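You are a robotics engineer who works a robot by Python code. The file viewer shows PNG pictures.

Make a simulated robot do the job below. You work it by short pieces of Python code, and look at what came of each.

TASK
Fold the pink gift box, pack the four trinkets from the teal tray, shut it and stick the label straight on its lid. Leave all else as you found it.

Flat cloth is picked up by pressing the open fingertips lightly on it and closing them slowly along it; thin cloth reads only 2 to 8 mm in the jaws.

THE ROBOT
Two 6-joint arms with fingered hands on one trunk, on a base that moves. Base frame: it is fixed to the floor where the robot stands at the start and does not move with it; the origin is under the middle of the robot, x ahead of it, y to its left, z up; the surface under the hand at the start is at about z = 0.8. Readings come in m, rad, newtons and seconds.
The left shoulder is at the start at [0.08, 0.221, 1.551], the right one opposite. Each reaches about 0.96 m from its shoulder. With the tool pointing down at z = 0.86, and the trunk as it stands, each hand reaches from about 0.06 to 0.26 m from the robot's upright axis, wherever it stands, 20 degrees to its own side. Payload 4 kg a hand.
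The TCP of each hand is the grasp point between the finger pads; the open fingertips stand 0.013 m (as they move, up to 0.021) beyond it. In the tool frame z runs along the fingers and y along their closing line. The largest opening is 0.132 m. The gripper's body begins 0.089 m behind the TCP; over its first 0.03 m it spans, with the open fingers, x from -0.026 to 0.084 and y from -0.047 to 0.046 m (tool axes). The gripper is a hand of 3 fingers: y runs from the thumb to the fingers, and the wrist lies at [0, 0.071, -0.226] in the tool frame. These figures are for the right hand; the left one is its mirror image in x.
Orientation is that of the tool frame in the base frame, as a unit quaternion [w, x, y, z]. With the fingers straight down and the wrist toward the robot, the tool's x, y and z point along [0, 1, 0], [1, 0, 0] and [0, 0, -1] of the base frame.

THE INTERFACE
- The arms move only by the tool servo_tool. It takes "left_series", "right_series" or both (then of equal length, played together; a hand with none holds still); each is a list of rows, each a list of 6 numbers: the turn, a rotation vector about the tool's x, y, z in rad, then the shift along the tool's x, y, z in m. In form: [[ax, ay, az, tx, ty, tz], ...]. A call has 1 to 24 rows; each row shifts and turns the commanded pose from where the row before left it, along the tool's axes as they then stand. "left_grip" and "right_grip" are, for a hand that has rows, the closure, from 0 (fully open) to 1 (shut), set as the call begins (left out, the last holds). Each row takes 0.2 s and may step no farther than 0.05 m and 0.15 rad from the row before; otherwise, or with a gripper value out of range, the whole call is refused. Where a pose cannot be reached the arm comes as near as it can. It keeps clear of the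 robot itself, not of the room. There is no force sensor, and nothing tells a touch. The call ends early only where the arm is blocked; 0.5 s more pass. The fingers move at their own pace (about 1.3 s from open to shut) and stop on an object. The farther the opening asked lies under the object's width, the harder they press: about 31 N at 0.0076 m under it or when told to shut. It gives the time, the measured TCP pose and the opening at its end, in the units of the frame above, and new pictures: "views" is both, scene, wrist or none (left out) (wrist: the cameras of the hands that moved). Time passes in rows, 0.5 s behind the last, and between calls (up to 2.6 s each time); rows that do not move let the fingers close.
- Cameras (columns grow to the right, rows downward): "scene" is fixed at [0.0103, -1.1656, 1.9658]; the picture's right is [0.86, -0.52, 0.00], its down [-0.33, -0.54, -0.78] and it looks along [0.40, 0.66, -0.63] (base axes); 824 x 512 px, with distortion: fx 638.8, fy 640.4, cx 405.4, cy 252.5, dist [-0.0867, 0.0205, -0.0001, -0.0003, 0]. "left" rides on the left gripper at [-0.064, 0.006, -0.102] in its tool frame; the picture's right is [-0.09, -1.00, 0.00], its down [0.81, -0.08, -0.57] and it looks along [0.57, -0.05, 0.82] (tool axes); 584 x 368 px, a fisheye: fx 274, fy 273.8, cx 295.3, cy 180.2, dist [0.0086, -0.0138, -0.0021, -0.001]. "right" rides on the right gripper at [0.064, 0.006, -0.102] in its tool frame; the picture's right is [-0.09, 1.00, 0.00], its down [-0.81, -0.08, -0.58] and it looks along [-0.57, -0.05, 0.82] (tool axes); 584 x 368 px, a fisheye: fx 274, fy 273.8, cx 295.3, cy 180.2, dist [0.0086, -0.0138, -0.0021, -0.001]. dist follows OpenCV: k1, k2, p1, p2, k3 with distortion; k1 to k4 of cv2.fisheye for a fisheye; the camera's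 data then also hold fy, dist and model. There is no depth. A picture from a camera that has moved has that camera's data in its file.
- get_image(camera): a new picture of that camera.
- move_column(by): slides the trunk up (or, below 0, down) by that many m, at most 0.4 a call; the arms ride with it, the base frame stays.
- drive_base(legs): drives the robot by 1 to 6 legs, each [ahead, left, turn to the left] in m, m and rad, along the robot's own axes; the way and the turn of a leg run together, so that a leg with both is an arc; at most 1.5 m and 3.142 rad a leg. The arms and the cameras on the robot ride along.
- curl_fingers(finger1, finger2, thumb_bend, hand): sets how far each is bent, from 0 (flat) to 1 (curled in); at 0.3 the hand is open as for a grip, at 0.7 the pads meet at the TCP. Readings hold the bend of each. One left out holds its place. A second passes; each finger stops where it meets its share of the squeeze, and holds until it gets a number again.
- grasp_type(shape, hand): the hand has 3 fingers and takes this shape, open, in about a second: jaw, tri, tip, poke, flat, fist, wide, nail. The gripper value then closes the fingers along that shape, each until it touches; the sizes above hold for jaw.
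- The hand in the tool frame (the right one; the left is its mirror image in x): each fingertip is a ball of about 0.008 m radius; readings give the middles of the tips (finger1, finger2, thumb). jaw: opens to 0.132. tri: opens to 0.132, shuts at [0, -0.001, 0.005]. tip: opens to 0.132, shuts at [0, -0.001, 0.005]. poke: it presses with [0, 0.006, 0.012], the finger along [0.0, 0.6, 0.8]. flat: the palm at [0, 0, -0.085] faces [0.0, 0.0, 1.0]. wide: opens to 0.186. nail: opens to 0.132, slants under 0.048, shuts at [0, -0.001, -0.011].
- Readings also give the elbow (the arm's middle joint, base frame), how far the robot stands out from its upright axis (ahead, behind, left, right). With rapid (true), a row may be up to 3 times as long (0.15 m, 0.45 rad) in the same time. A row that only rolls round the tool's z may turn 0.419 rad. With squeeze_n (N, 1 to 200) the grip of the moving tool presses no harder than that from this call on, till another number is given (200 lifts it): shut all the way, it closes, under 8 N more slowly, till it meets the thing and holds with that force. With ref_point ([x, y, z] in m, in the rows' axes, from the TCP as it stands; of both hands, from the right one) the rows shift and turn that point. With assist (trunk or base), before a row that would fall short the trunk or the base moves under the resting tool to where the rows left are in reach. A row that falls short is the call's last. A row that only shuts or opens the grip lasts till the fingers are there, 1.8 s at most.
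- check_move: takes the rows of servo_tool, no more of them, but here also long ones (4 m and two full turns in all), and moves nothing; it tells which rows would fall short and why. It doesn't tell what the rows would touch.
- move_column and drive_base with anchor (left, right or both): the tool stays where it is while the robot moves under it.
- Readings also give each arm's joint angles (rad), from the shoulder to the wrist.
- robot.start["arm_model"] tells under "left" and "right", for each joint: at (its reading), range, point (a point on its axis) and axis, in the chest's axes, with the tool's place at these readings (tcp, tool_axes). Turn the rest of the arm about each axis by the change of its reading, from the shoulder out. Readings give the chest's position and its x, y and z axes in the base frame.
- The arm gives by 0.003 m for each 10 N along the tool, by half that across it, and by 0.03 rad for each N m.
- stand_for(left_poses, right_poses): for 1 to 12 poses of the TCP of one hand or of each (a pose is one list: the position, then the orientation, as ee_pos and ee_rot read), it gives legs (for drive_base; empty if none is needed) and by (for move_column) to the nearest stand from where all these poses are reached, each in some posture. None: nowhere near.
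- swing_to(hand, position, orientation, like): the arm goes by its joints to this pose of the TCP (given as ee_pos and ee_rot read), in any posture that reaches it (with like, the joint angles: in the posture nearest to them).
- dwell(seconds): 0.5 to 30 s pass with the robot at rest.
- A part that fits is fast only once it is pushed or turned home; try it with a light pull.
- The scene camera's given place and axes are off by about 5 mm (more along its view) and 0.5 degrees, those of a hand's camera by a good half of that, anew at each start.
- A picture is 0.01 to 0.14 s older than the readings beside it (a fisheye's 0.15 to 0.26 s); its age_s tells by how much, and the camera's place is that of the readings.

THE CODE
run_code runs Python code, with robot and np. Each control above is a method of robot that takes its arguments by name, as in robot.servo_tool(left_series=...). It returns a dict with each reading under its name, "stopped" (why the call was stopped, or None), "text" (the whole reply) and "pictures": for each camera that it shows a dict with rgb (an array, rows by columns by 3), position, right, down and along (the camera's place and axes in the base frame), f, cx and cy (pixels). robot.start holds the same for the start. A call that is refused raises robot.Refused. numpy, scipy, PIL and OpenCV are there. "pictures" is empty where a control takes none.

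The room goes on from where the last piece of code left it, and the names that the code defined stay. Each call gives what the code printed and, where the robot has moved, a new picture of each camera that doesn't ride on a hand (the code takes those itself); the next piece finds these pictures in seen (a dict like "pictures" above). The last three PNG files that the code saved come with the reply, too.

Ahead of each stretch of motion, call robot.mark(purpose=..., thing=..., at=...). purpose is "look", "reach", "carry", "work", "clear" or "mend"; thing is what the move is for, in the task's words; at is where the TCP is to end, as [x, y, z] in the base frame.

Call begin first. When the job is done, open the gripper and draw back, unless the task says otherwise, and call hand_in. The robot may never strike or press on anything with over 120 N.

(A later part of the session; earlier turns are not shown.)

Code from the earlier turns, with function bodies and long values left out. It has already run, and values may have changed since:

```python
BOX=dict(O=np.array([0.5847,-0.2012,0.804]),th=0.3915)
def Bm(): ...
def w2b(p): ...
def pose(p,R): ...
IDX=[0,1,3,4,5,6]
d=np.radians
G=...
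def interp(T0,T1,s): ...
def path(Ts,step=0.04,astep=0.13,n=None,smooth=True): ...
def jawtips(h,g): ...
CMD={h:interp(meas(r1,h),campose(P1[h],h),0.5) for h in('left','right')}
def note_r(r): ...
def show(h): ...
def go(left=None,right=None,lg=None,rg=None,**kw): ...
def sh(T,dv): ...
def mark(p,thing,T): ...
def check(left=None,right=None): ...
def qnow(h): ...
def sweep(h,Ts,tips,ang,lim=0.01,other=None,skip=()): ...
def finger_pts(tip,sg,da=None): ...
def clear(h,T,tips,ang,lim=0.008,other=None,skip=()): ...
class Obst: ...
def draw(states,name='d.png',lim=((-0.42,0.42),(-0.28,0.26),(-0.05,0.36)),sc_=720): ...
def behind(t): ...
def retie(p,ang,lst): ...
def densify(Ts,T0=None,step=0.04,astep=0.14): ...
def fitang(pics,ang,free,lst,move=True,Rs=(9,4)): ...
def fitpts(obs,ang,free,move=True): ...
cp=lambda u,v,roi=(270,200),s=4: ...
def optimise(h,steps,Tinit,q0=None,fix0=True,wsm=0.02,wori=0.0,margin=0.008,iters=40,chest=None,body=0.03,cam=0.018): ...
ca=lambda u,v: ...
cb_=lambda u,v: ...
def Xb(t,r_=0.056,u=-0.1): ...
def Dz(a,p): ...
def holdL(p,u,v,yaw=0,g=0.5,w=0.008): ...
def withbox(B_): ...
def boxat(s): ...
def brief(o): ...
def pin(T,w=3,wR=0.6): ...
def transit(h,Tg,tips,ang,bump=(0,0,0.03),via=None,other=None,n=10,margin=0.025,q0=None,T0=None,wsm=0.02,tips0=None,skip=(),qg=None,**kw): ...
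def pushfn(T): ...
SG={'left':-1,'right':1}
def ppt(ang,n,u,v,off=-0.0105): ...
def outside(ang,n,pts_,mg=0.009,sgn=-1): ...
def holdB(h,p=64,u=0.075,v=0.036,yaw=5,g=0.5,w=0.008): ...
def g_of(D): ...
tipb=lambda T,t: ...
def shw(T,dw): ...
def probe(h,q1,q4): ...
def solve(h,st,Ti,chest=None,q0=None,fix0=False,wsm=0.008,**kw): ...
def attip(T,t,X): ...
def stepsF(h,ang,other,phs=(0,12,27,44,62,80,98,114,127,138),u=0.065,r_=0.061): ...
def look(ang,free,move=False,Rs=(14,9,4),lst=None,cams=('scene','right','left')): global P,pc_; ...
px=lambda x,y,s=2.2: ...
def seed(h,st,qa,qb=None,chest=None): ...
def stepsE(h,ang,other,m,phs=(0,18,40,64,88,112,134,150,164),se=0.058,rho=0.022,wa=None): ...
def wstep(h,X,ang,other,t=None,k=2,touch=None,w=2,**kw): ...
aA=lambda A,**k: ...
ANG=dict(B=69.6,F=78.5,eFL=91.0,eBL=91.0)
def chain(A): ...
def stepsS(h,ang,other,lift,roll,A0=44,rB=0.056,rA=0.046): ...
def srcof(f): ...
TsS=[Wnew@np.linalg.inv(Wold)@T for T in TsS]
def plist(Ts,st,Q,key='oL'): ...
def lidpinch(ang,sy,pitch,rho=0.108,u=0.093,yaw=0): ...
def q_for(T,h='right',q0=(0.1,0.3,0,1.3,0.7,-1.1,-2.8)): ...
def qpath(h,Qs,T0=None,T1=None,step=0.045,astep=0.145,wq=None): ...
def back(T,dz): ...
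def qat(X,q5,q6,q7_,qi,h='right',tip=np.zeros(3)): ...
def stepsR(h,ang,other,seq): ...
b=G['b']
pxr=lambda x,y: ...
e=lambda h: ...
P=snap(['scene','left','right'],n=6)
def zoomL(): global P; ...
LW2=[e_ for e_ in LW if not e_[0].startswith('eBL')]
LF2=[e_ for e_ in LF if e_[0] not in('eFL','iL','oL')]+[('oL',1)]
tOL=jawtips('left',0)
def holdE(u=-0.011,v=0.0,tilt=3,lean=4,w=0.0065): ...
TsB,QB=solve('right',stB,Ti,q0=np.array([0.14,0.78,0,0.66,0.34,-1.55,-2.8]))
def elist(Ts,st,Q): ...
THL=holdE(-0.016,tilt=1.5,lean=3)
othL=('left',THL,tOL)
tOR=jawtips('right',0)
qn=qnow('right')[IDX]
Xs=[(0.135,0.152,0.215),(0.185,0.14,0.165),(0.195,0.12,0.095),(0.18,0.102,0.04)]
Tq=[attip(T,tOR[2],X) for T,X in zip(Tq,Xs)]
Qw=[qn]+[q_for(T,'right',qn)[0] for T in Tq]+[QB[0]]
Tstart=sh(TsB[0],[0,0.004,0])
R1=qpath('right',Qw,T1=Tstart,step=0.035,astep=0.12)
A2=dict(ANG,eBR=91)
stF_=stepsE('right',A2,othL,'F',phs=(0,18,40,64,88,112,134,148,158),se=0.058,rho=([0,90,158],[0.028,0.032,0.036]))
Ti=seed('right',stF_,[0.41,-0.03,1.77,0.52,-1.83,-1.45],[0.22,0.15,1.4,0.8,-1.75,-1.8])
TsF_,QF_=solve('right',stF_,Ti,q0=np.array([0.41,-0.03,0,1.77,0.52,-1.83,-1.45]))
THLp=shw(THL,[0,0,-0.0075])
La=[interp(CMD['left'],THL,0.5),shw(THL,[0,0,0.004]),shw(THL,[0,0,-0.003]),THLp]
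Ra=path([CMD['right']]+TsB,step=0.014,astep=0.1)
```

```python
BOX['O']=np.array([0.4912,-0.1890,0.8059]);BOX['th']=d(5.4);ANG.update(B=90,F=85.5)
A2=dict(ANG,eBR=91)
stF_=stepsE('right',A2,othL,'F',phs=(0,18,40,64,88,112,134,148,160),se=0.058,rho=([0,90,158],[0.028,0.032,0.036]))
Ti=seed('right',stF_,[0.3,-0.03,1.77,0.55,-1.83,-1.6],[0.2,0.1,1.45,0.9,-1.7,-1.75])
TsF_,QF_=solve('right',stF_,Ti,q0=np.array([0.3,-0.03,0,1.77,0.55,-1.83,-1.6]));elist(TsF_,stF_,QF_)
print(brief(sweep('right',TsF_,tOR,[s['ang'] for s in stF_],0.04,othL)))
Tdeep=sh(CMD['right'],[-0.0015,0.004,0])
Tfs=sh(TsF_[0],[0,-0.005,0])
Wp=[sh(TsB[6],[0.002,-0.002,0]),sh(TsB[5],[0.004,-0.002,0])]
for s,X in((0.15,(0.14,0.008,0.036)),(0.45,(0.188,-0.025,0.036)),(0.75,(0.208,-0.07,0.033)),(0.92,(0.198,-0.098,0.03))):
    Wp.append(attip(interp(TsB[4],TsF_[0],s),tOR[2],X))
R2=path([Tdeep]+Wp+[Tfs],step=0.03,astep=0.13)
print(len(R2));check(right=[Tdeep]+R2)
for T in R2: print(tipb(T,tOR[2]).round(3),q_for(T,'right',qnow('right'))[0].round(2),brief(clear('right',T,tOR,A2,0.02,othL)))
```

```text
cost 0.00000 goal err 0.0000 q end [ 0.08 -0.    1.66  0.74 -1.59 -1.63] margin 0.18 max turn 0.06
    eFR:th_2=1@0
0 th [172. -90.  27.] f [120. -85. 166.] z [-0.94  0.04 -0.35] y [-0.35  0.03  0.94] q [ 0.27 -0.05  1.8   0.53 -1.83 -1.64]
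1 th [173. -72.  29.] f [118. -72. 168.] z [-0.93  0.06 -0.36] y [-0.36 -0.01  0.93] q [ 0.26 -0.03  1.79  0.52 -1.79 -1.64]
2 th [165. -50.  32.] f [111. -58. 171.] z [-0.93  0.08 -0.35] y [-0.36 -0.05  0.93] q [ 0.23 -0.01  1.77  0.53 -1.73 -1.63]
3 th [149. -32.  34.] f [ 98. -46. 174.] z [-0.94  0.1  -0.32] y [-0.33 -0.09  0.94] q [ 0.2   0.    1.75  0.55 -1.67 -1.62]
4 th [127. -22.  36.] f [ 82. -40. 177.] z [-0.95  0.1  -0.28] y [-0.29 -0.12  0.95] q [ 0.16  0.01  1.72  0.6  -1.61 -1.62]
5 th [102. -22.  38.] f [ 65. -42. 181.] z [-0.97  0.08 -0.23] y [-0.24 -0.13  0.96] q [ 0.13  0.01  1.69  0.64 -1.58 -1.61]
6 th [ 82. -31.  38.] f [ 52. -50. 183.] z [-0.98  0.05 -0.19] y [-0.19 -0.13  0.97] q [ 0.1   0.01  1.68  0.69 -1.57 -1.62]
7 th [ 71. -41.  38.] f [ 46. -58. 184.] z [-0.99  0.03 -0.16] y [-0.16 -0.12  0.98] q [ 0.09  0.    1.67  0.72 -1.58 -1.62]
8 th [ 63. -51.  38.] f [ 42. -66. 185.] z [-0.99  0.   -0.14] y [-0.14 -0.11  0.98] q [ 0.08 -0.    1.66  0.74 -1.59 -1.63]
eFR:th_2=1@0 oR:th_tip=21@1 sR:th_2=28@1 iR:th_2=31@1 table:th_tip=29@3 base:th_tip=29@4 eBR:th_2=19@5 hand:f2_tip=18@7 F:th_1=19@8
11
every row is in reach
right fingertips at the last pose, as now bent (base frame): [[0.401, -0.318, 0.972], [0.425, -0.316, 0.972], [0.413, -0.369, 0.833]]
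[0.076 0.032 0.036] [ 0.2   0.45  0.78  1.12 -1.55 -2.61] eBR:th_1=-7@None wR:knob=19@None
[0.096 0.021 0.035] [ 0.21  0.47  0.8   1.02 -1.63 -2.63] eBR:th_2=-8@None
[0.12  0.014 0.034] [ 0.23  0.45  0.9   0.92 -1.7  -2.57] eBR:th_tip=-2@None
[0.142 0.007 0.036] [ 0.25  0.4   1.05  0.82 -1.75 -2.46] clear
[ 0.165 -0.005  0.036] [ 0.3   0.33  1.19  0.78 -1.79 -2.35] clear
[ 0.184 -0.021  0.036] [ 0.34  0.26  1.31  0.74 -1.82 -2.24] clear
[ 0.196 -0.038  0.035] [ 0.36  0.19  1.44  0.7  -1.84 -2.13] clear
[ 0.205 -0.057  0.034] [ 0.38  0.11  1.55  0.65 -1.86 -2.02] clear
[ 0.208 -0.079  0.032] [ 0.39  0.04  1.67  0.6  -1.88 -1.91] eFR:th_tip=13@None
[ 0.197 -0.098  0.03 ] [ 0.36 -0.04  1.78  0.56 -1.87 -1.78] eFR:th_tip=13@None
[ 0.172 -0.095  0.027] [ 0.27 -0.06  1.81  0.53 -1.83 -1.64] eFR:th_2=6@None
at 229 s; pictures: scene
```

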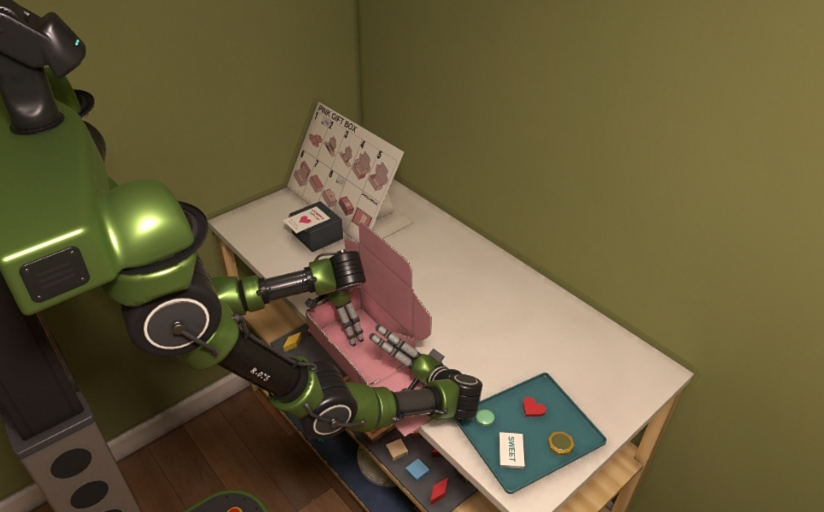

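```python
mark('work','right back ear of the pink gift box',Tdeep)
r=go(right=[Tdeep]);r=robot.dwell(seconds=5.0);note_r(r)
mark('reach','right front ear of the pink gift box',Tfs)
r=go(right=R2)
Ra=path([Tfs]+TsF_,step=0.014,astep=0.1);print(len(Ra))
if e('right')<0.006:
    mark('work','right front ear of the pink gift box',TsF_[-1])
    r=go(right=Ra);show('left')
a_=look(dict(ANG,eBR=91,eFR=158),['B','F','eBR','eFR'],move=False,lst=LW2+LF2,Rs=(8,4,3))
```

```text
right t 230.3 tcp [0.0926 0.0132 0.0949] err mm [ 0.4 -0.5 -1. ] deg [0.2 0.3 0.1] gap 0.1305 q [ 0.18  0.45  0.72  1.23 -1.46 -2.61] 
   tips tool [[11.6, 74.6, 5.0], [-12.1, 73.3, 4.8], [-0.1, -75.3, 4.5]] box [[114.5, -34.8, 149.1], [111.3, -14.7, 161.3], [62.9, 49.5, 35.7]]
right t 238.2 tcp [ 0.1506 -0.0933  0.0991] err mm [ 0.5 -0.5  0.3] deg [ 0.  -0.  -0.1] gap 0.1311 q [ 0.27 -0.06  1.82  0.52 -1.83 -1.63] 
   tips tool [[11.6, 74.6, 5.0], [-12.1, 73.3, 4.8], [-0.1, -76.1, 4.6]] box [[119.5, -102.4, 167.5], [121.3, -78.7, 166.0], [172.7, -95.4, 26.2]]
11
right t 241.7 tcp [ 0.0566 -0.0586  0.112 ] err mm [-0.5 -0.  -0.6] deg [0.3 0.  0.1] gap 0.1317 q [ 0.08 -0.    1.66  0.74 -1.59 -1.63] 
   tips tool [[11.6, 74.6, 5.0], [-12.1, 73.3, 4.8], [-0.3, -74.6, 4.2]] box [[41.7, -78.5, 183.4], [41.7, -54.8, 184.8], [62.6, -49.9, 38.0]]
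left t 241.7 tcp [-0.0897 -0.0015  0.0097] err mm [-0.4 -0.2  3.1] deg [ 0.  -1.1 -0.1] gap 0.1318 q [-0.4   0.27  1.38 -0.7  -1.82 -1.31] 
   tips tool [[-12.0, 73.1, 5.4], [12.1, 73.8, 5.5], [-0.4, -75.6, 4.7]] box [[-16.7, -13.2, 3.1], [-16.0, 10.9, 4.3], [-165.4, -1.6, 5.6]]
box [ 0.4912 -0.189   0.8059] 5.4 {'B': 90.1, 'F': 84.9, 'eFL': 90.0, 'eBL': 90.0, 'oL': 90.0, 'sL': 90.0, 'iL': 90.0, 'eBR': 70.2, 'eFR': 175.8} [142, 37, 0]
at 242 s; pictures: scene, o.png, l.png
```

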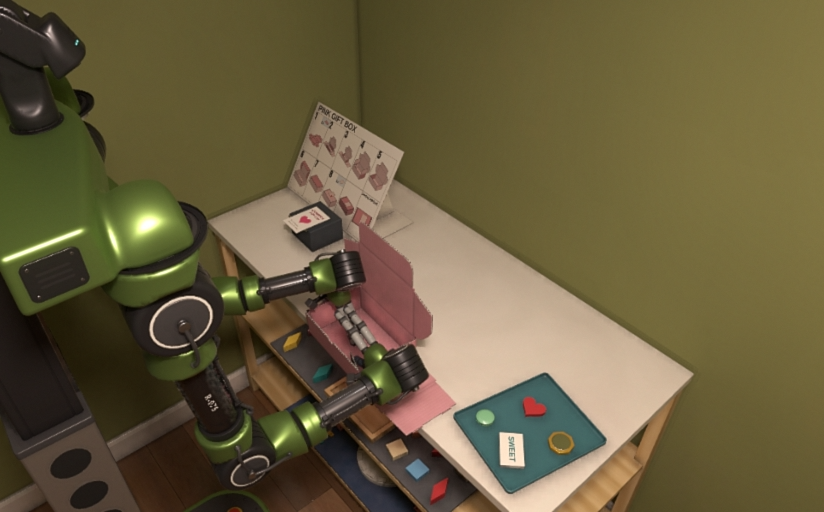

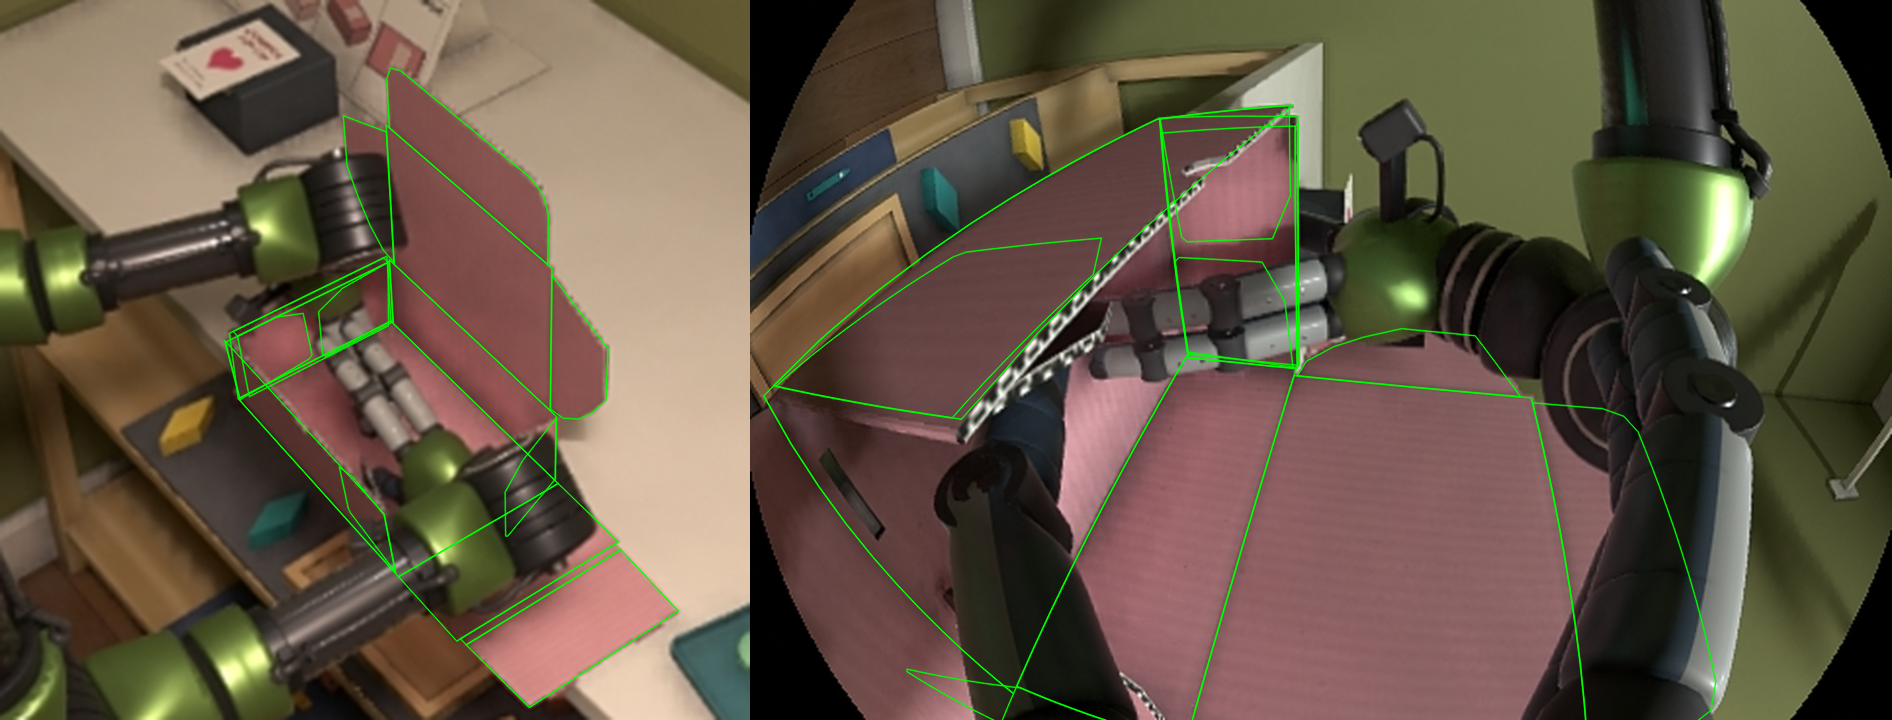

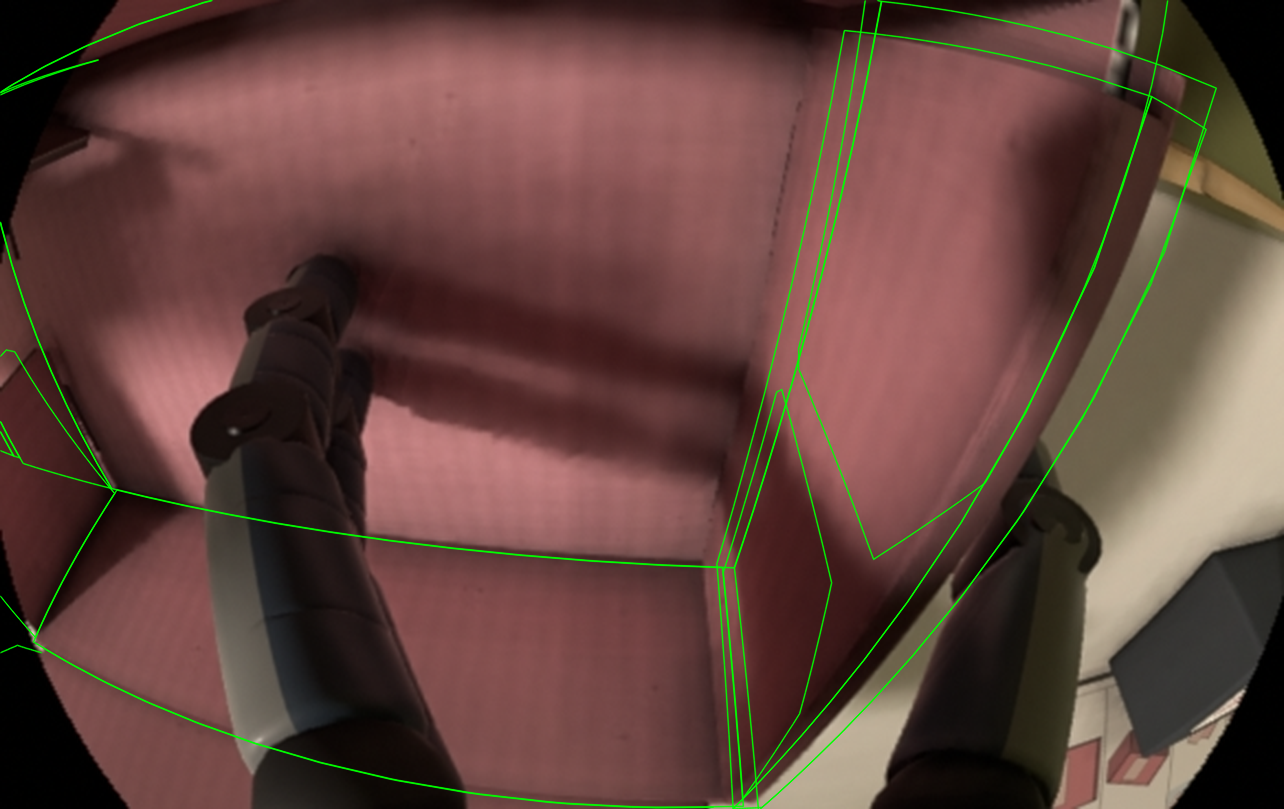

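```python
ANG.update(eBR=91,eFR=91)
TEb=w2b(np.array([[0.4207-0.1578*y,y,0.803] for y in(-0.19,-0.36,-0.45)]));print(TEb.round(4))
def chain(A):
    if A<8: return A,0
    a1=min(A-4,95) if A<180 else 90
    return a1,A-a1
def stepsL(h,ang,other,lift,A0=0):
    s=SG[h];k=h[0].upper();st=[];o,sn,i_='o'+k,'s'+k,'i'+k
    fp=lambda t:np.array(finger_pts(t[2],-1))
    for sg,vv,rB,D in lift:
        t=jawtips(h,g_of(D));a=dict(ang);a[o]=sg;a[sn],a[i_]=chain(A0);X=ppt(a,o,s*(G['a']+rB),vv)
        f1=outside(a,o,fp(t)[1:3],0.0105);f2=outside(a,i_,t[:2],0.017 if D>0.1 else 0.013)
        fn=(lambda T,f1=f1,f2=f2,sg=sg:np.r_[f1(T),f2(T)*(sg>=78)])
        st.append(dict(tips=t,ang=a,other=other,D=D,goals=[(t[2],X,np.array([2,2 if sg<20 else 0.5,2]))],fn=fn,omargin=0.02,touch={('','i'):0.018 if sg<78 else 0.003,('th_tip',o):-0.001,('th_2',o):-0.001,('th_1',o):0.002,('th',i_):0.002,('th','s'):0.002,('th_tip','e'):0,('th_2','e'):0},tabletip=0.005))
    return st
liftR=[(0,-0.052,.05,.149),(12,-0.051,.05,.149),(27,-0.047,.049,.149),(43,-0.040,.047,.149),(57,-0.032,.045,.149),(70,-0.025,.043,.149),(80,-0.019,.041,.149),(83,-0.015,.042,.115),(85,-0.011,.043,.08)]
seqR=[(10,0.08,90,0.040,0.1305,0.044),(26,0.08,90,0.040,0.1305,0.045),(46,0.08,90,0.040,0.131,0.045),(68,0.08,90,0.040,0.1325,0.043),(88,0.08,89,0.041,0.137,0.042),(104,0.07,89,0.041,0.134,0.044),(120,0.07,89,0.042,0.136,0.040),(140,0.054,89,0.042,0.1305,0.036),(160,0.04,89.5,0.042,0.129,0.033),(180,0.025,90,0.041,0.128,0.030)]
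stL_=stepsL('right',ANG,othL,liftR);stR=stepsR('right',ANG,othL,seqR)
for s_ in stR: s_['omargin']=0.022
def mirT(T):
    Tb=np.linalg.inv(pose(BOX['O'],Bm()))@T;Mx=np.diag([-1.,1,1,1]);return pose(BOX['O'],Bm())@Mx@Tb@Mx
Ti=[mirT(TsS[i]) for i in(0,1,2,3,4,5,5,6,7)]+[mirT(TsS[i]) for i in(7,7,8,9,10,11,12,13,14,15)]
stAll=stL_+stR
TsW,QW=solve('right',stAll,Ti,q0=np.array([0.6,-0.3,0,1.43,1.41,-1.14,-1.56]))
plist(TsW,stAll,QW)
print(brief(sweep('right',TsW,[s['tips'] for s in stAll],[s['ang'] for s in stAll],0.03,othL)))
```

```text
[[-0.0028 -0.0404 -0.0029]
 [ 0.169  -0.0297 -0.0029]
 [ 0.2599 -0.0241 -0.0029]]
cost 0.00005 goal err 0.0085 q end [-0.4   0.03  1.75 -0.61 -1.64 -1.12] margin 0.18 max turn 0.36
    oR:th_tip=0@18 sR:th_1=5@0 iR:f1_tip=1@18 eFR:f1_tip=4@18 eBR:f2_tip=4@18
0 None 0.149 th [168. -52. -11.] f [225. -74. 126.] [244. -62. 118.] z [-0.43  0.85  0.32] y [ 0.45 -0.11  0.89] q [ 0.43 -0.34  1.44  1.47 -1.02 -1.57]
1 None 0.149 th [169. -51.   0.] f [221. -67. 139.] [239. -54. 132.] z [-0.48  0.83  0.28] y [ 0.41 -0.07  0.91] q [ 0.45 -0.34  1.52  1.35 -1.06 -1.49]
2 None 0.149 th [166. -47.  13.] f [208. -58. 156.] [227. -44. 150.] z [-0.54  0.81  0.23] y [ 0.35 -0.03  0.94] q [ 0.43 -0.34  1.62  1.22 -1.1  -1.39]
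3 None 0.149 th [160. -40.  24.] f [188. -47. 171.] [206. -32. 166.] z [-0.6   0.78  0.16] y [0.26 0.   0.97] q [ 0.38 -0.33  1.71  1.09 -1.11 -1.3 ]
4 None 0.149 th [151. -34.  32.] f [169. -37. 181.] [187. -21. 177.] z [-0.65  0.75  0.1 ] y [0.18 0.03 0.98] q [ 0.33 -0.31  1.77  0.98 -1.14 -1.23]
5 None 0.149 th [143. -25.  37.] f [166. -16. 184.] [183.  -0. 179.] z [-0.67  0.74  0.07] y [0.22 0.11 0.97] q [ 0.31 -0.26  1.76  0.95 -1.21 -1.12]
6 None 0.149 th [135. -19.  39.] f [168.   2. 183.] [185.  17. 175.] z [-0.67  0.74  0.05] y [0.28 0.19 0.94] q [ 0.3  -0.21  1.72  0.97 -1.28 -1.04]
7 None 0.115 th [134. -15.  40.] f [157.   9. 151.] [174.  24. 142.] z [-0.69  0.73  0.  ] y [0.28 0.27 0.92] q [ 0.28 -0.18  1.67  0.94 -1.32 -0.98]
8 None 0.08 th [132. -11.  42.] f [142.   7. 120.] [158.  22. 111.] z [-0.71  0.7  -0.06] y [0.23 0.31 0.92] q [ 0.25 -0.16  1.65  0.89 -1.33 -0.96]
9 10 0.08 th [131. -12.  46.] f [120.  -9. 126.] [134.  11. 123.] z [-0.82  0.55 -0.12] y [-0.03  0.16  0.99] q [ 0.23 -0.13  1.7   0.74 -1.36 -1.19]
10 26 0.08 th [131.  -9.  47.] f [106. -12. 125.] [117.  10. 125.] z [-0.86  0.44 -0.25] y [-0.23  0.1   0.97] q [ 0.18 -0.08  1.74  0.59 -1.44 -1.27]
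11 46 0.08 th [131.  -7.  48.] f [ 90. -13. 117.] [ 98.  10. 119.] z [-0.84  0.32 -0.44] y [-0.45  0.06  0.89] q [ 0.09 -0.02  1.78  0.37 -1.55 -1.29]
12 68 0.08 th [132.  -6.  45.] f [ 77. -14. 104.] [ 82.   9. 107.] z [-0.73  0.23 -0.64] y [-0.65  0.05  0.76] q [-0.03  0.04  1.79  0.13 -1.67 -1.28]
13 88 0.08 th [137.  -6.  44.] f [ 71. -14.  89.] [74.  9. 92.] z [-0.58  0.17 -0.8 ] y [-0.8   0.04  0.59] q [-0.14  0.1   1.78 -0.09 -1.77 -1.27]
14 104 0.07 th [134.  -5.  47.] f [ 69. -15.  76.] [72.  9. 79.] z [-0.44  0.16 -0.89] y [-0.9   0.02  0.44] q [-0.24  0.13  1.75 -0.27 -1.83 -1.27]
15 120 0.07 th [136.  -4.  41.] f [ 69. -14.  63.] [71.  9. 67.] z [-0.35  0.17 -0.92] y [-0.93  0.03  0.36] q [-0.29  0.14  1.72 -0.37 -1.83 -1.23]
16 140 0.054 th [129.  -6.  35.] f [ 77. -14.  49.] [80.  9. 54.] z [-0.3   0.21 -0.93] y [-0.95  0.06  0.32] q [-0.32  0.13  1.7  -0.42 -1.82 -1.16]
17 160 0.04 th [127.  -5.  30.] f [ 87. -15.  37.] [90.  8. 44.] z [-0.26  0.29 -0.92] y [-0.96  0.02  0.28] q [-0.35  0.07  1.73 -0.49 -1.73 -1.12]
18 180 0.025 th [126.  -3.  31.] f [102. -15.  30.] [102.   7.  39.] z [-0.19  0.36 -0.91] y [-0.98 -0.07  0.18] q [-0.4   0.03  1.75 -0.61 -1.64 -1.12]
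oR:th_tip=0@18 sR:th_1=5@0 iR:f2_tip=1@18 table:th_tip=13@1 eFR:f1_tip=4@18 eBR:f2_tip=4@18 hand:cuff=16@16 base:f1_tip=22@18
at 242 s; pictures: none, as the robot has not moved
```

```python
Wp=[sh(TsF_[6],[0.002,0.002,0]),sh(TsF_[5],[0.004,0.002,0])]
Xs=[(0.10,(0.14,-0.02,0.038)),(0.3,(0.165,-0.058,0.032)),(0.55,(0.176,-0.096,0.016)),(0.75,(0.176,-0.102,-0.008)),(0.92,(0.172,-0.082,-0.021))]
Ti=[attip(interp(TsF_[4],TsW[0],s),tOR[2],X) for s,X in Xs]
Tls=shw(TsW[0],[0,0,-0.005])
stT=[wstep('right',X,ANG,othL,touch={('','i'):0.012,('','o'):0.008,('','s'):0.008,('','e'):0.008}) for s,X in Xs]+[dict(tips=tOR,ang=ANG,other=othL,**pin(Tls),touch={('',''):-1})]
TsT,QT=solve('right',stT,Ti+[Tls],q0=np.insert(QF_[5],2,0),fix0=True);elist(TsT,stT,QT)
R3=path([CMD['right']]+Wp+TsT[:-1]+[Tls],step=0.028,astep=0.13)
print(len(R3))
for T in R3: print(tipb(T,tOR[2]).round(3),q_for(T,'right',QT[2])[0].round(2),brief(clear('right',T,tOR,ANG,0.015,othL)))
Lb=densify(TsW[0:3],T0=Tls,step=0.009,astep=0.1)
check(right=R3+Lb)
```

```text
cost 0.00001 goal err 0.0000 q end [ 0.43 -0.33  1.42  1.48 -1.02 -1.59] margin 0.44 max turn 0.30
    oR:th_1=7@5
0 th [140. -20.  38.] f [114. -36. 184.] z [-0.96  0.24 -0.14] y [-0.17 -0.11  0.98] q [ 0.27 -0.05  1.7   0.74 -1.52 -1.62]
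1 th [165. -58.  32.] f [155. -65. 181.] z [-0.94  0.33 -0.04] y [-0.06 -0.05  1.  ] q [ 0.41 -0.14  1.72  0.84 -1.56 -1.65]
2 th [176. -96.  16.] f [182. -95. 165.] z [-0.9   0.43  0.04] y [0.04 0.01 1.  ] q [ 0.53 -0.23  1.7   0.91 -1.56 -1.67]
3 th [ 176. -102.   -8.] f [196. -99. 140.] z [-0.81  0.58  0.11] y [0.14 0.02 0.99] q [ 0.58 -0.29  1.63  1.   -1.44 -1.65]
4 th [172. -82. -21.] f [212. -86. 123.] z [-0.65  0.73  0.21] y [ 0.27 -0.03  0.96] q [ 0.54 -0.33  1.53  1.18 -1.23 -1.62]
5 th [168. -52. -16.] f [235. -68. 117.] z [-0.43  0.85  0.32] y [ 0.45 -0.11  0.89] q [ 0.43 -0.33  1.42  1.48 -1.02 -1.59]
13
[ 0.084 -0.029  0.038] [ 0.11  0.01  1.67  0.69 -1.57 -1.62] eFR:th_1=-10@None
[ 0.111 -0.02   0.038] [ 0.16  0.01  1.69  0.66 -1.57 -1.62] eFR:th_tip=-6@None
[ 0.134 -0.019  0.038] [ 0.24 -0.03  1.7   0.72 -1.53 -1.62] eFR:th_tip=13@None
[ 0.151 -0.03   0.037] [ 0.32 -0.07  1.7   0.78 -1.54 -1.63] clear
[ 0.164 -0.055  0.033] [ 0.4  -0.13  1.71  0.83 -1.56 -1.64] clear
[ 0.172 -0.081  0.025] [ 0.48 -0.19  1.72  0.88 -1.57 -1.66] clear
[ 0.176 -0.097  0.013] [ 0.54 -0.24  1.69  0.92 -1.55 -1.66] clear
[ 0.177 -0.102 -0.003] [ 0.57 -0.28  1.65  0.98 -1.47 -1.66] clear
[ 0.175 -0.099 -0.013] [ 0.58 -0.31  1.6   1.05 -1.38 -1.65] clear
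[ 0.173 -0.088 -0.02 ] [ 0.56 -0.32  1.54  1.13 -1.28 -1.64] oR:th_tip=15@None
[ 0.171 -0.077 -0.02 ] [ 0.53 -0.33  1.5   1.23 -1.19 -1.61] oR:th_2=11@None
[ 0.169 -0.065 -0.018] [ 0.49 -0.33  1.46  1.35 -1.11 -1.6 ] oR:th_2=9@None sR:th_2=14@None
[ 0.168 -0.052 -0.016] [ 0.43 -0.33  1.42  1.48 -1.02 -1.59] oR:th_1=7@None sR:th_1=9@None iR:th_1=13@None table:th_tip=14@None
every row is in reach
right fingertips at the last pose, as now bent (base frame): [[0.453, -0.402, 0.961], [0.469, -0.419, 0.955], [0.46, -0.359, 0.818]]
at 242 s; pictures: scene
```

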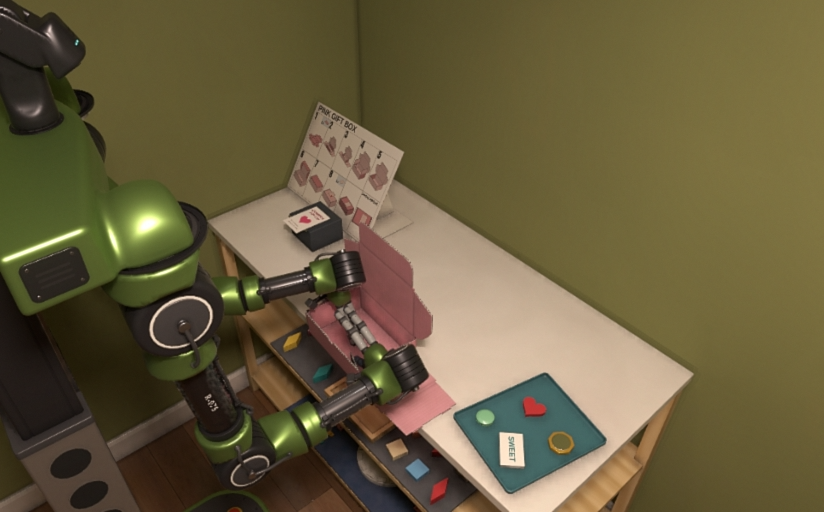

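```python
r=robot.dwell(seconds=5.0);note_r(r)
mark('reach','right side wall of the pink gift box',Tls)
THLp=shw(THL,[0,0,-0.0095])
r=go(right=R3,left=[CMD['left']]*10+[THLp])
LE=[('eFR',0),('eFR',2),('eFR',3),('eFR',4),('eBR',0)]
a_=look(ANG,['B','F','eBR','eFR'],move=False,lst=LW2+LF2+LE,Rs=(8,4,3))
```

```text
left t 249.9 tcp [-0.0891 -0.0007  0.0098] err mm [0.2 0.6 5.2] deg [ 0.2 -1.4 -0.1] gap 0.1319 q [-0.39  0.28  1.37 -0.69 -1.82 -1.31] 
   tips tool [[-11.8, 73.6, 5.0], [12.3, 74.2, 4.8], [-0.4, -75.6, 4.7]] box [[-15.5, -12.2, 4.0], [-14.9, 11.8, 5.6], [-164.7, -0.9, 5.2]]
right t 249.9 tcp [ 0.2045 -0.0642  0.049 ] err mm [ 0.9 -0.5 -0.6] deg [ 0.   0.3 -0. ] gap 0.1317 q [ 0.43 -0.33  1.42  1.47 -1.02 -1.58] 
   tips tool [[11.6, 74.6, 5.0], [-12.1, 73.3, 4.8], [-0.3, -74.6, 4.2]] box [[227.3, -74.5, 120.4], [245.3, -62.1, 111.2], [168.9, -52.1, -15.6]]
box [ 0.4912 -0.189   0.8059] 5.4 {'B': 90.5, 'F': 83.9, 'eFL': 90.0, 'eBL': 90.0, 'oL': 90.0, 'sL': 90.0, 'iL': 90.0, 'eBR': 96.8, 'eFR': 92.5} [183, 94, 0]
at 250 s; pictures: scene, o.png, l.png
```

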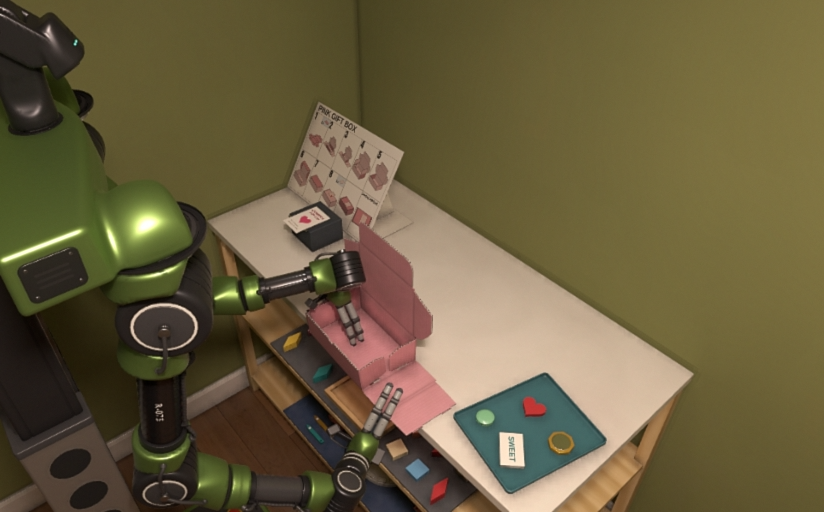

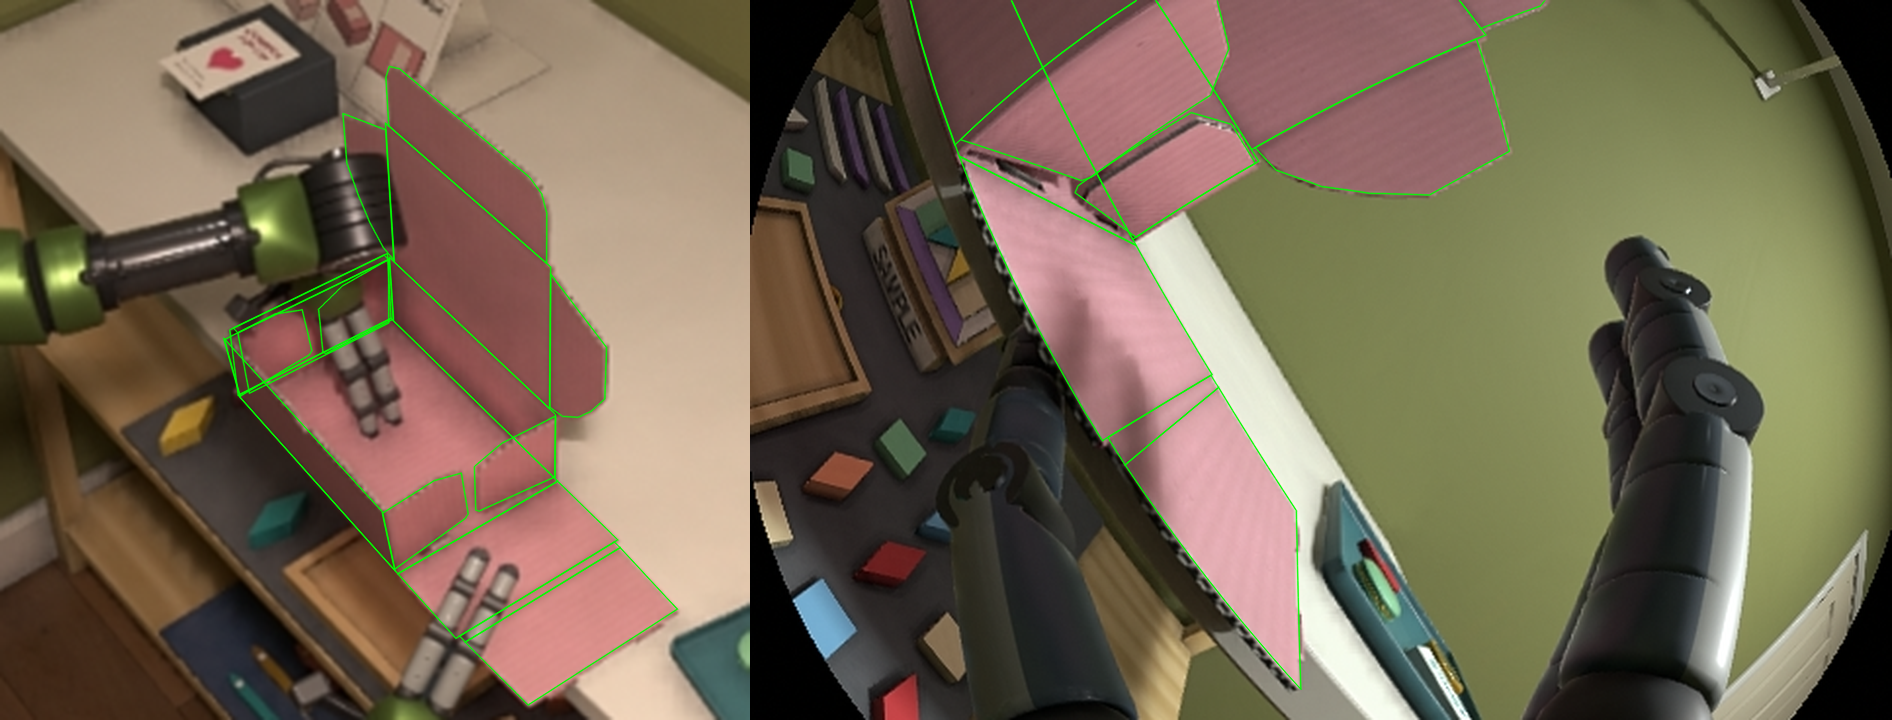

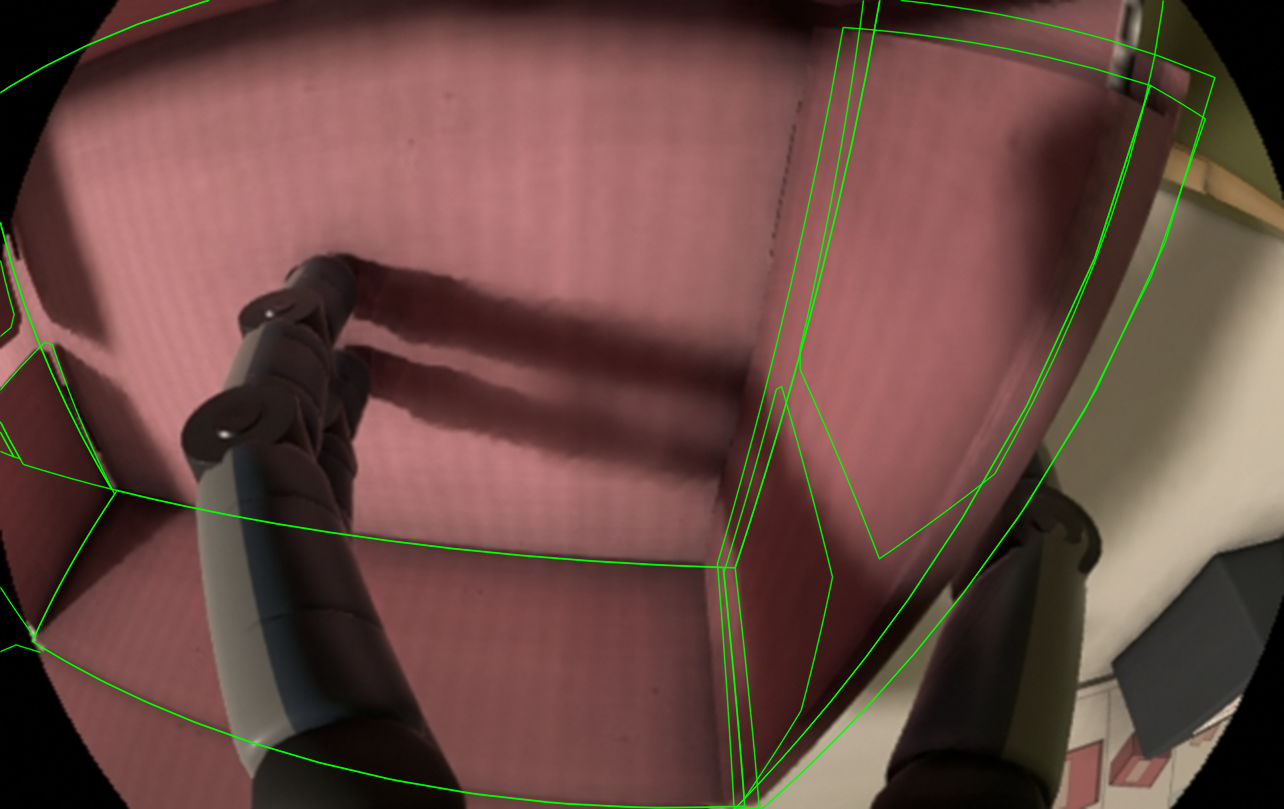

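```python
ANG.update(eBR=95,eFR=92.5,F=84.5)
Lb=densify(TsW[0:3],T0=CMD['right'],step=0.008,astep=0.1)+densify(TsW[3:7],T0=TsW[2],step=0.02,astep=0.148);print(len(Lb))
mark('work','right side wall of the pink gift box',TsW[6])
r=go(right=Lb);show('left')
LSR=[('oR',0),('iR',0),('iR',1),('iR',2),('oR',2)]
LW3=[e_ for e_ in LW2 if not e_[0].startswith('eBR')];LF3=[e_ for e_ in LF2 if not e_[0].startswith('eFR')]
a_=look(dict(ANG,oR=80,sR=2,iR=0),['oR','sR','B','F'],move=False,lst=LW3+LF3+LSR,Rs=(10,4,3))
```

```text
11
right t 252.9 tcp [ 0.1595 -0.0079  0.1089] err mm [ 0.2 -0.1 -0. ] deg [-0.3 -0.4 -0.1] gap 0.1317 q [ 0.29 -0.22  1.73  0.95 -1.28 -1.02] 
   tips tool [[11.6, 74.6, 5.0], [-12.1, 73.3, 4.8], [-0.5, -73.1, 4.8]] box [[168.6, 2.5, 183.3], [184.7, 17.4, 174.2], [136.5, -18.0, 40.1]]
left t 252.9 tcp [-0.0887 -0.0003  0.0089] err mm [0.6 1.1 4.3] deg [ 0.3 -1.4  0.3] gap 0.1318 q [-0.39  0.28  1.37 -0.69 -1.82 -1.3 ] 
   tips tool [[-11.8, 73.6, 5.0], [12.3, 74.2, 4.8], [-0.4, -75.6, 4.7]] box [[-15.0, -11.2, 3.1], [-14.6, 12.9, 4.7], [-164.3, -1.0, 4.3]]
box [ 0.4912 -0.189   0.8059] 5.4 {'B': 89.2, 'F': 88.6, 'eFL': 90.0, 'eBL': 90.0, 'oL': 90.0, 'sL': 90.0, 'iL': 90.0, 'eBR': 95.0, 'eFR': 92.5, 'oR': 86.1, 'sR': -8.2, 'iR': 0.0} [143, 90, 4]
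at 253 s; pictures: scene, o.png, l.png
```

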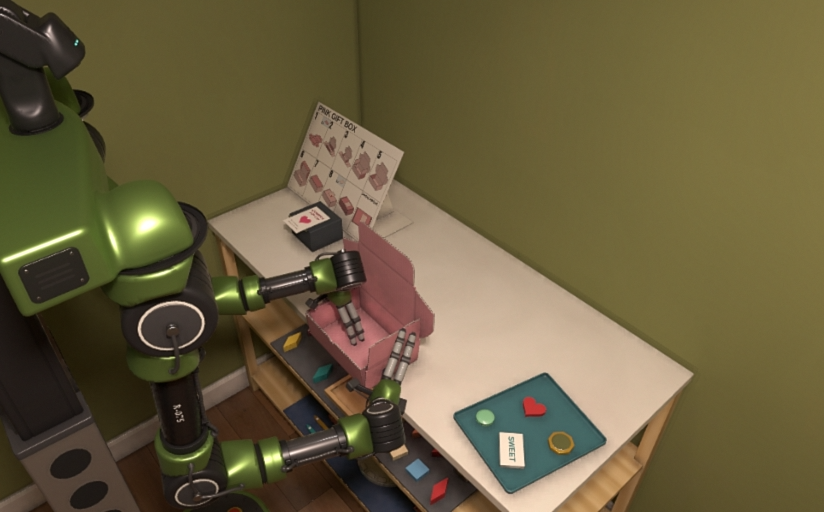

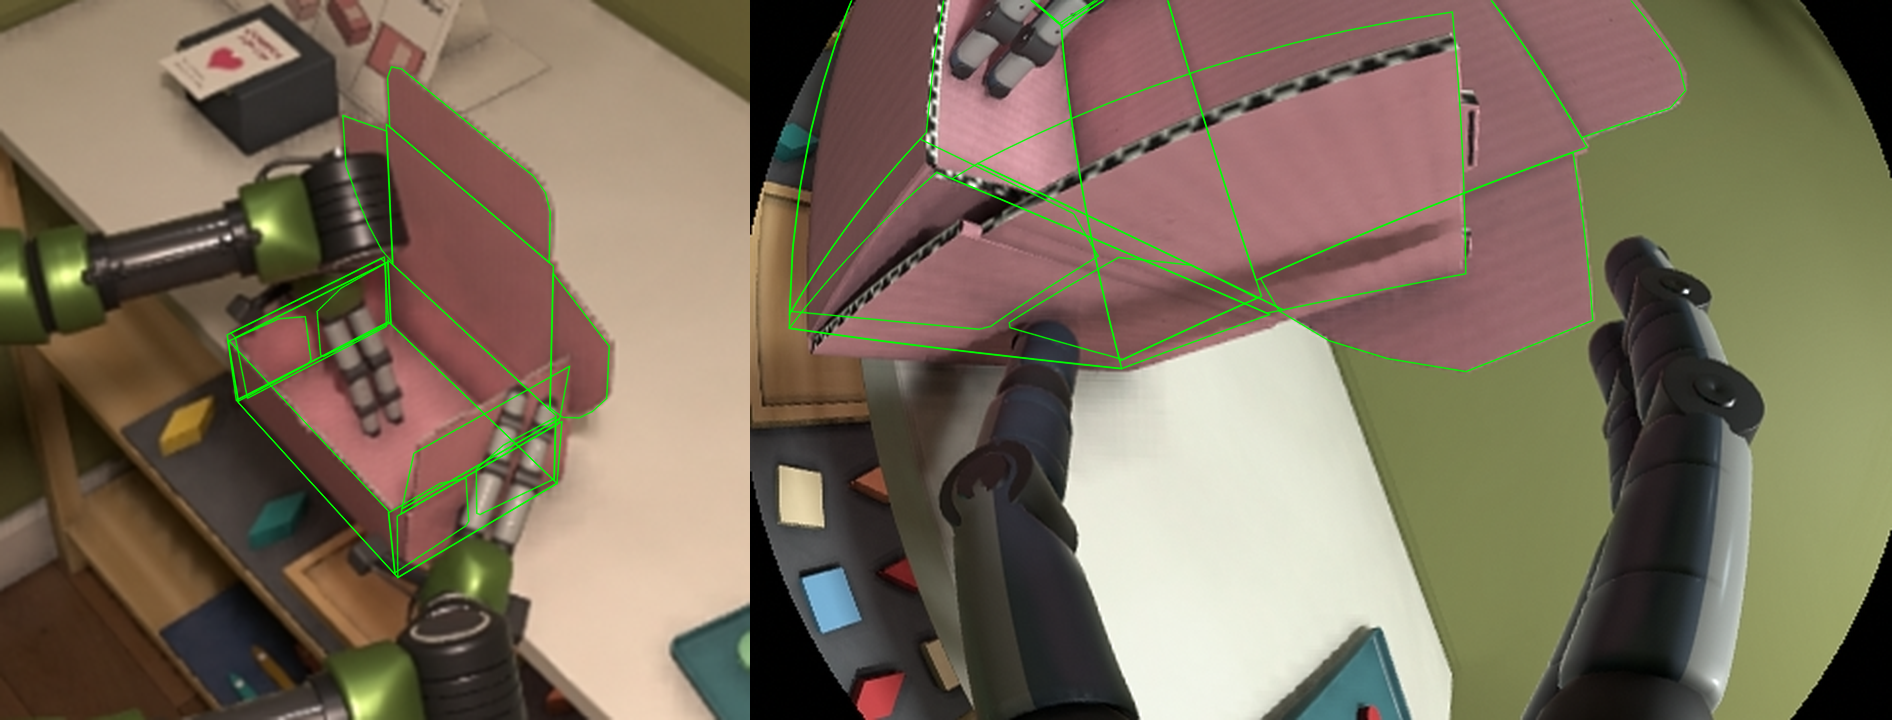

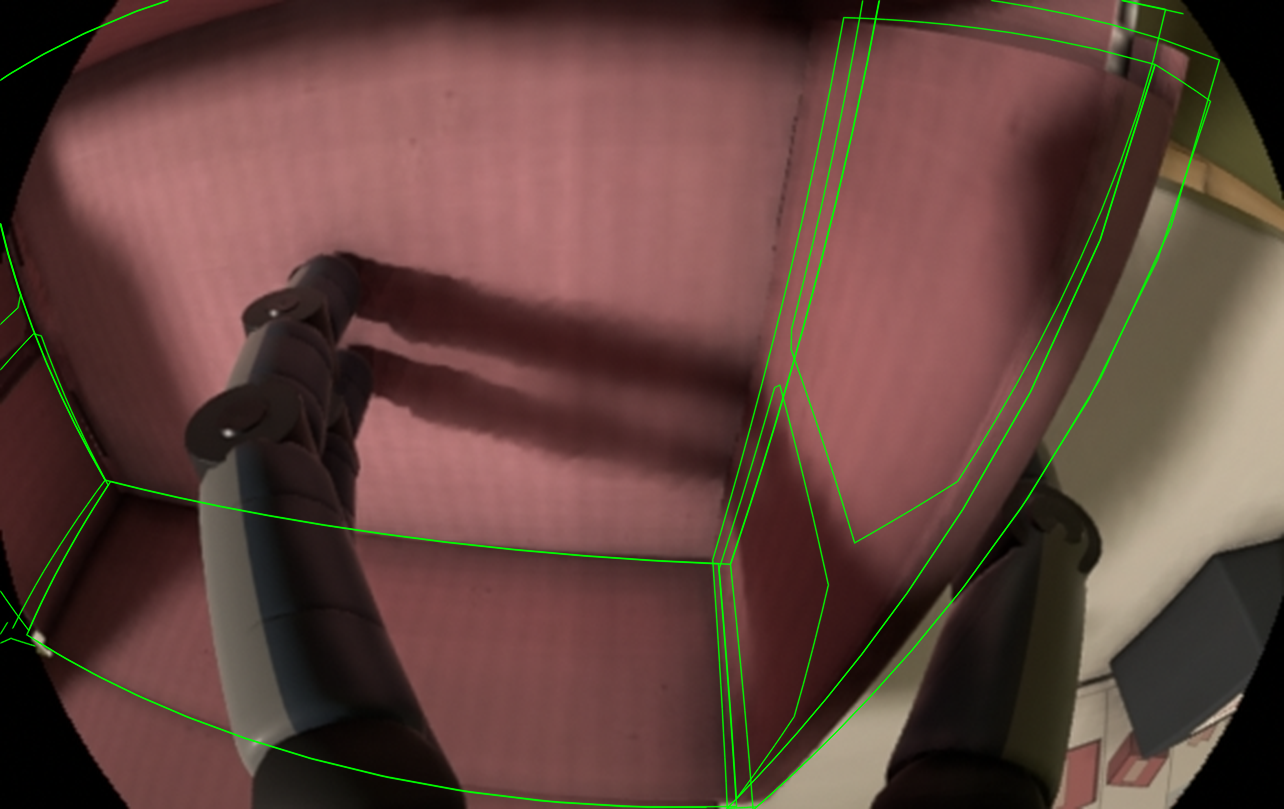

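```python
Wold=pose(BOX['O'],Bm())
pr=P['right'];ps=P['scene'];pxs=lambda x,y:(np.array([x,y])+0.5)/3-0.5+np.array([230,200]);tt=G['b']+G['H']
obs=[(pr,'base',(G['a'],-b),pxr(812,346)),(pr,'oR',(G['s1'],-b),pxr(964,226)),(pr,'iR',(G['ie'],-b+.007),pxr(1454,38)),(pr,'iR',(G['ie'],b-.007),pxr(1466,270)),(pr,'base',(G['a'],b),pxr(1122,368)),(pr,'F',(G['ae'],-tt),pxr(934,170)),(pr,'wR',(G['we'],.2695),pxr(1593,320)),(pr,'wR',(G['we'],.2165),pxr(1466,371)),
 (ps,'wL',(-G['we'],.2695),pxs(344,117)),(ps,'wR',(G['we'],.2695),pxs(614,342)),(ps,'iR',(G['ie'],b-.007),pxs(569,357)),(ps,'F',(-G['ae'],-tt),pxs(227,341))]
a_=fitpts(obs,dict(ANG,oR=80,sR=0,iR=0),['oR','B','F'],move=True)
a_=look(a_,['oR','B','F'],move=True,lst=LW3+LF3+LSR,Rs=(4,3))
show('right');show('left')
```

```text
box [ 0.4949 -0.1916  0.8059] 7.4 {'B': 89.7, 'F': 85.8, 'eFL': 90.0, 'eBL': 90.0, 'oL': 90.0, 'sL': 90.0, 'iL': 90.0, 'eBR': 95.0, 'eFR': 92.5, 'oR': 84.1, 'sR': 0.0, 'iR': 0.0} res [3.5 3.2 8.3 3.5 4.6 5.2 1.4 1.7 2.2 0.5 0.8 0.9]
box [ 0.4961 -0.1906  0.8059] 6.96 {'B': 90.4, 'F': 85.3, 'eFL': 90.0, 'eBL': 90.0, 'oL': 90.0, 'sL': 90.0, 'iL': 90.0, 'eBR': 95.0, 'eFR': 92.5, 'oR': 83.7, 'sR': 0.0, 'iR': 0.0} [176, 110, 8]
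right t 252.9 tcp [ 0.157  -0.0169  0.1089] err mm [ 0.2 -0.1 -0. ] deg [-0.3 -0.4 -0.1] gap 0.1317 q [ 0.29 -0.22  1.73  0.95 -1.28 -1.02] 
   tips tool [[11.6, 74.6, 5.0], [-12.1, 73.3, 4.8], [-0.5, -73.1, 4.8]] box [[166.5, -6.8, 183.3], [182.9, 7.7, 174.2], [133.8, -26.4, 40.1]]
left t 252.9 tcp [-0.0908 -0.0025  0.0089] err mm [0.6 1.  4.3] deg [ 0.3 -1.4  0.3] gap 0.1318 q [-0.39  0.28  1.37 -0.69 -1.82 -1.3 ] 
   tips tool [[-11.8, 73.6, 5.0], [12.3, 74.2, 4.8], [-0.4, -75.6, 4.7]] box [[-17.5, -15.4, 3.1], [-16.4, 8.6, 4.7], [-166.4, -1.1, 4.3]]
at 253 s; pictures: o.png, l.png
```

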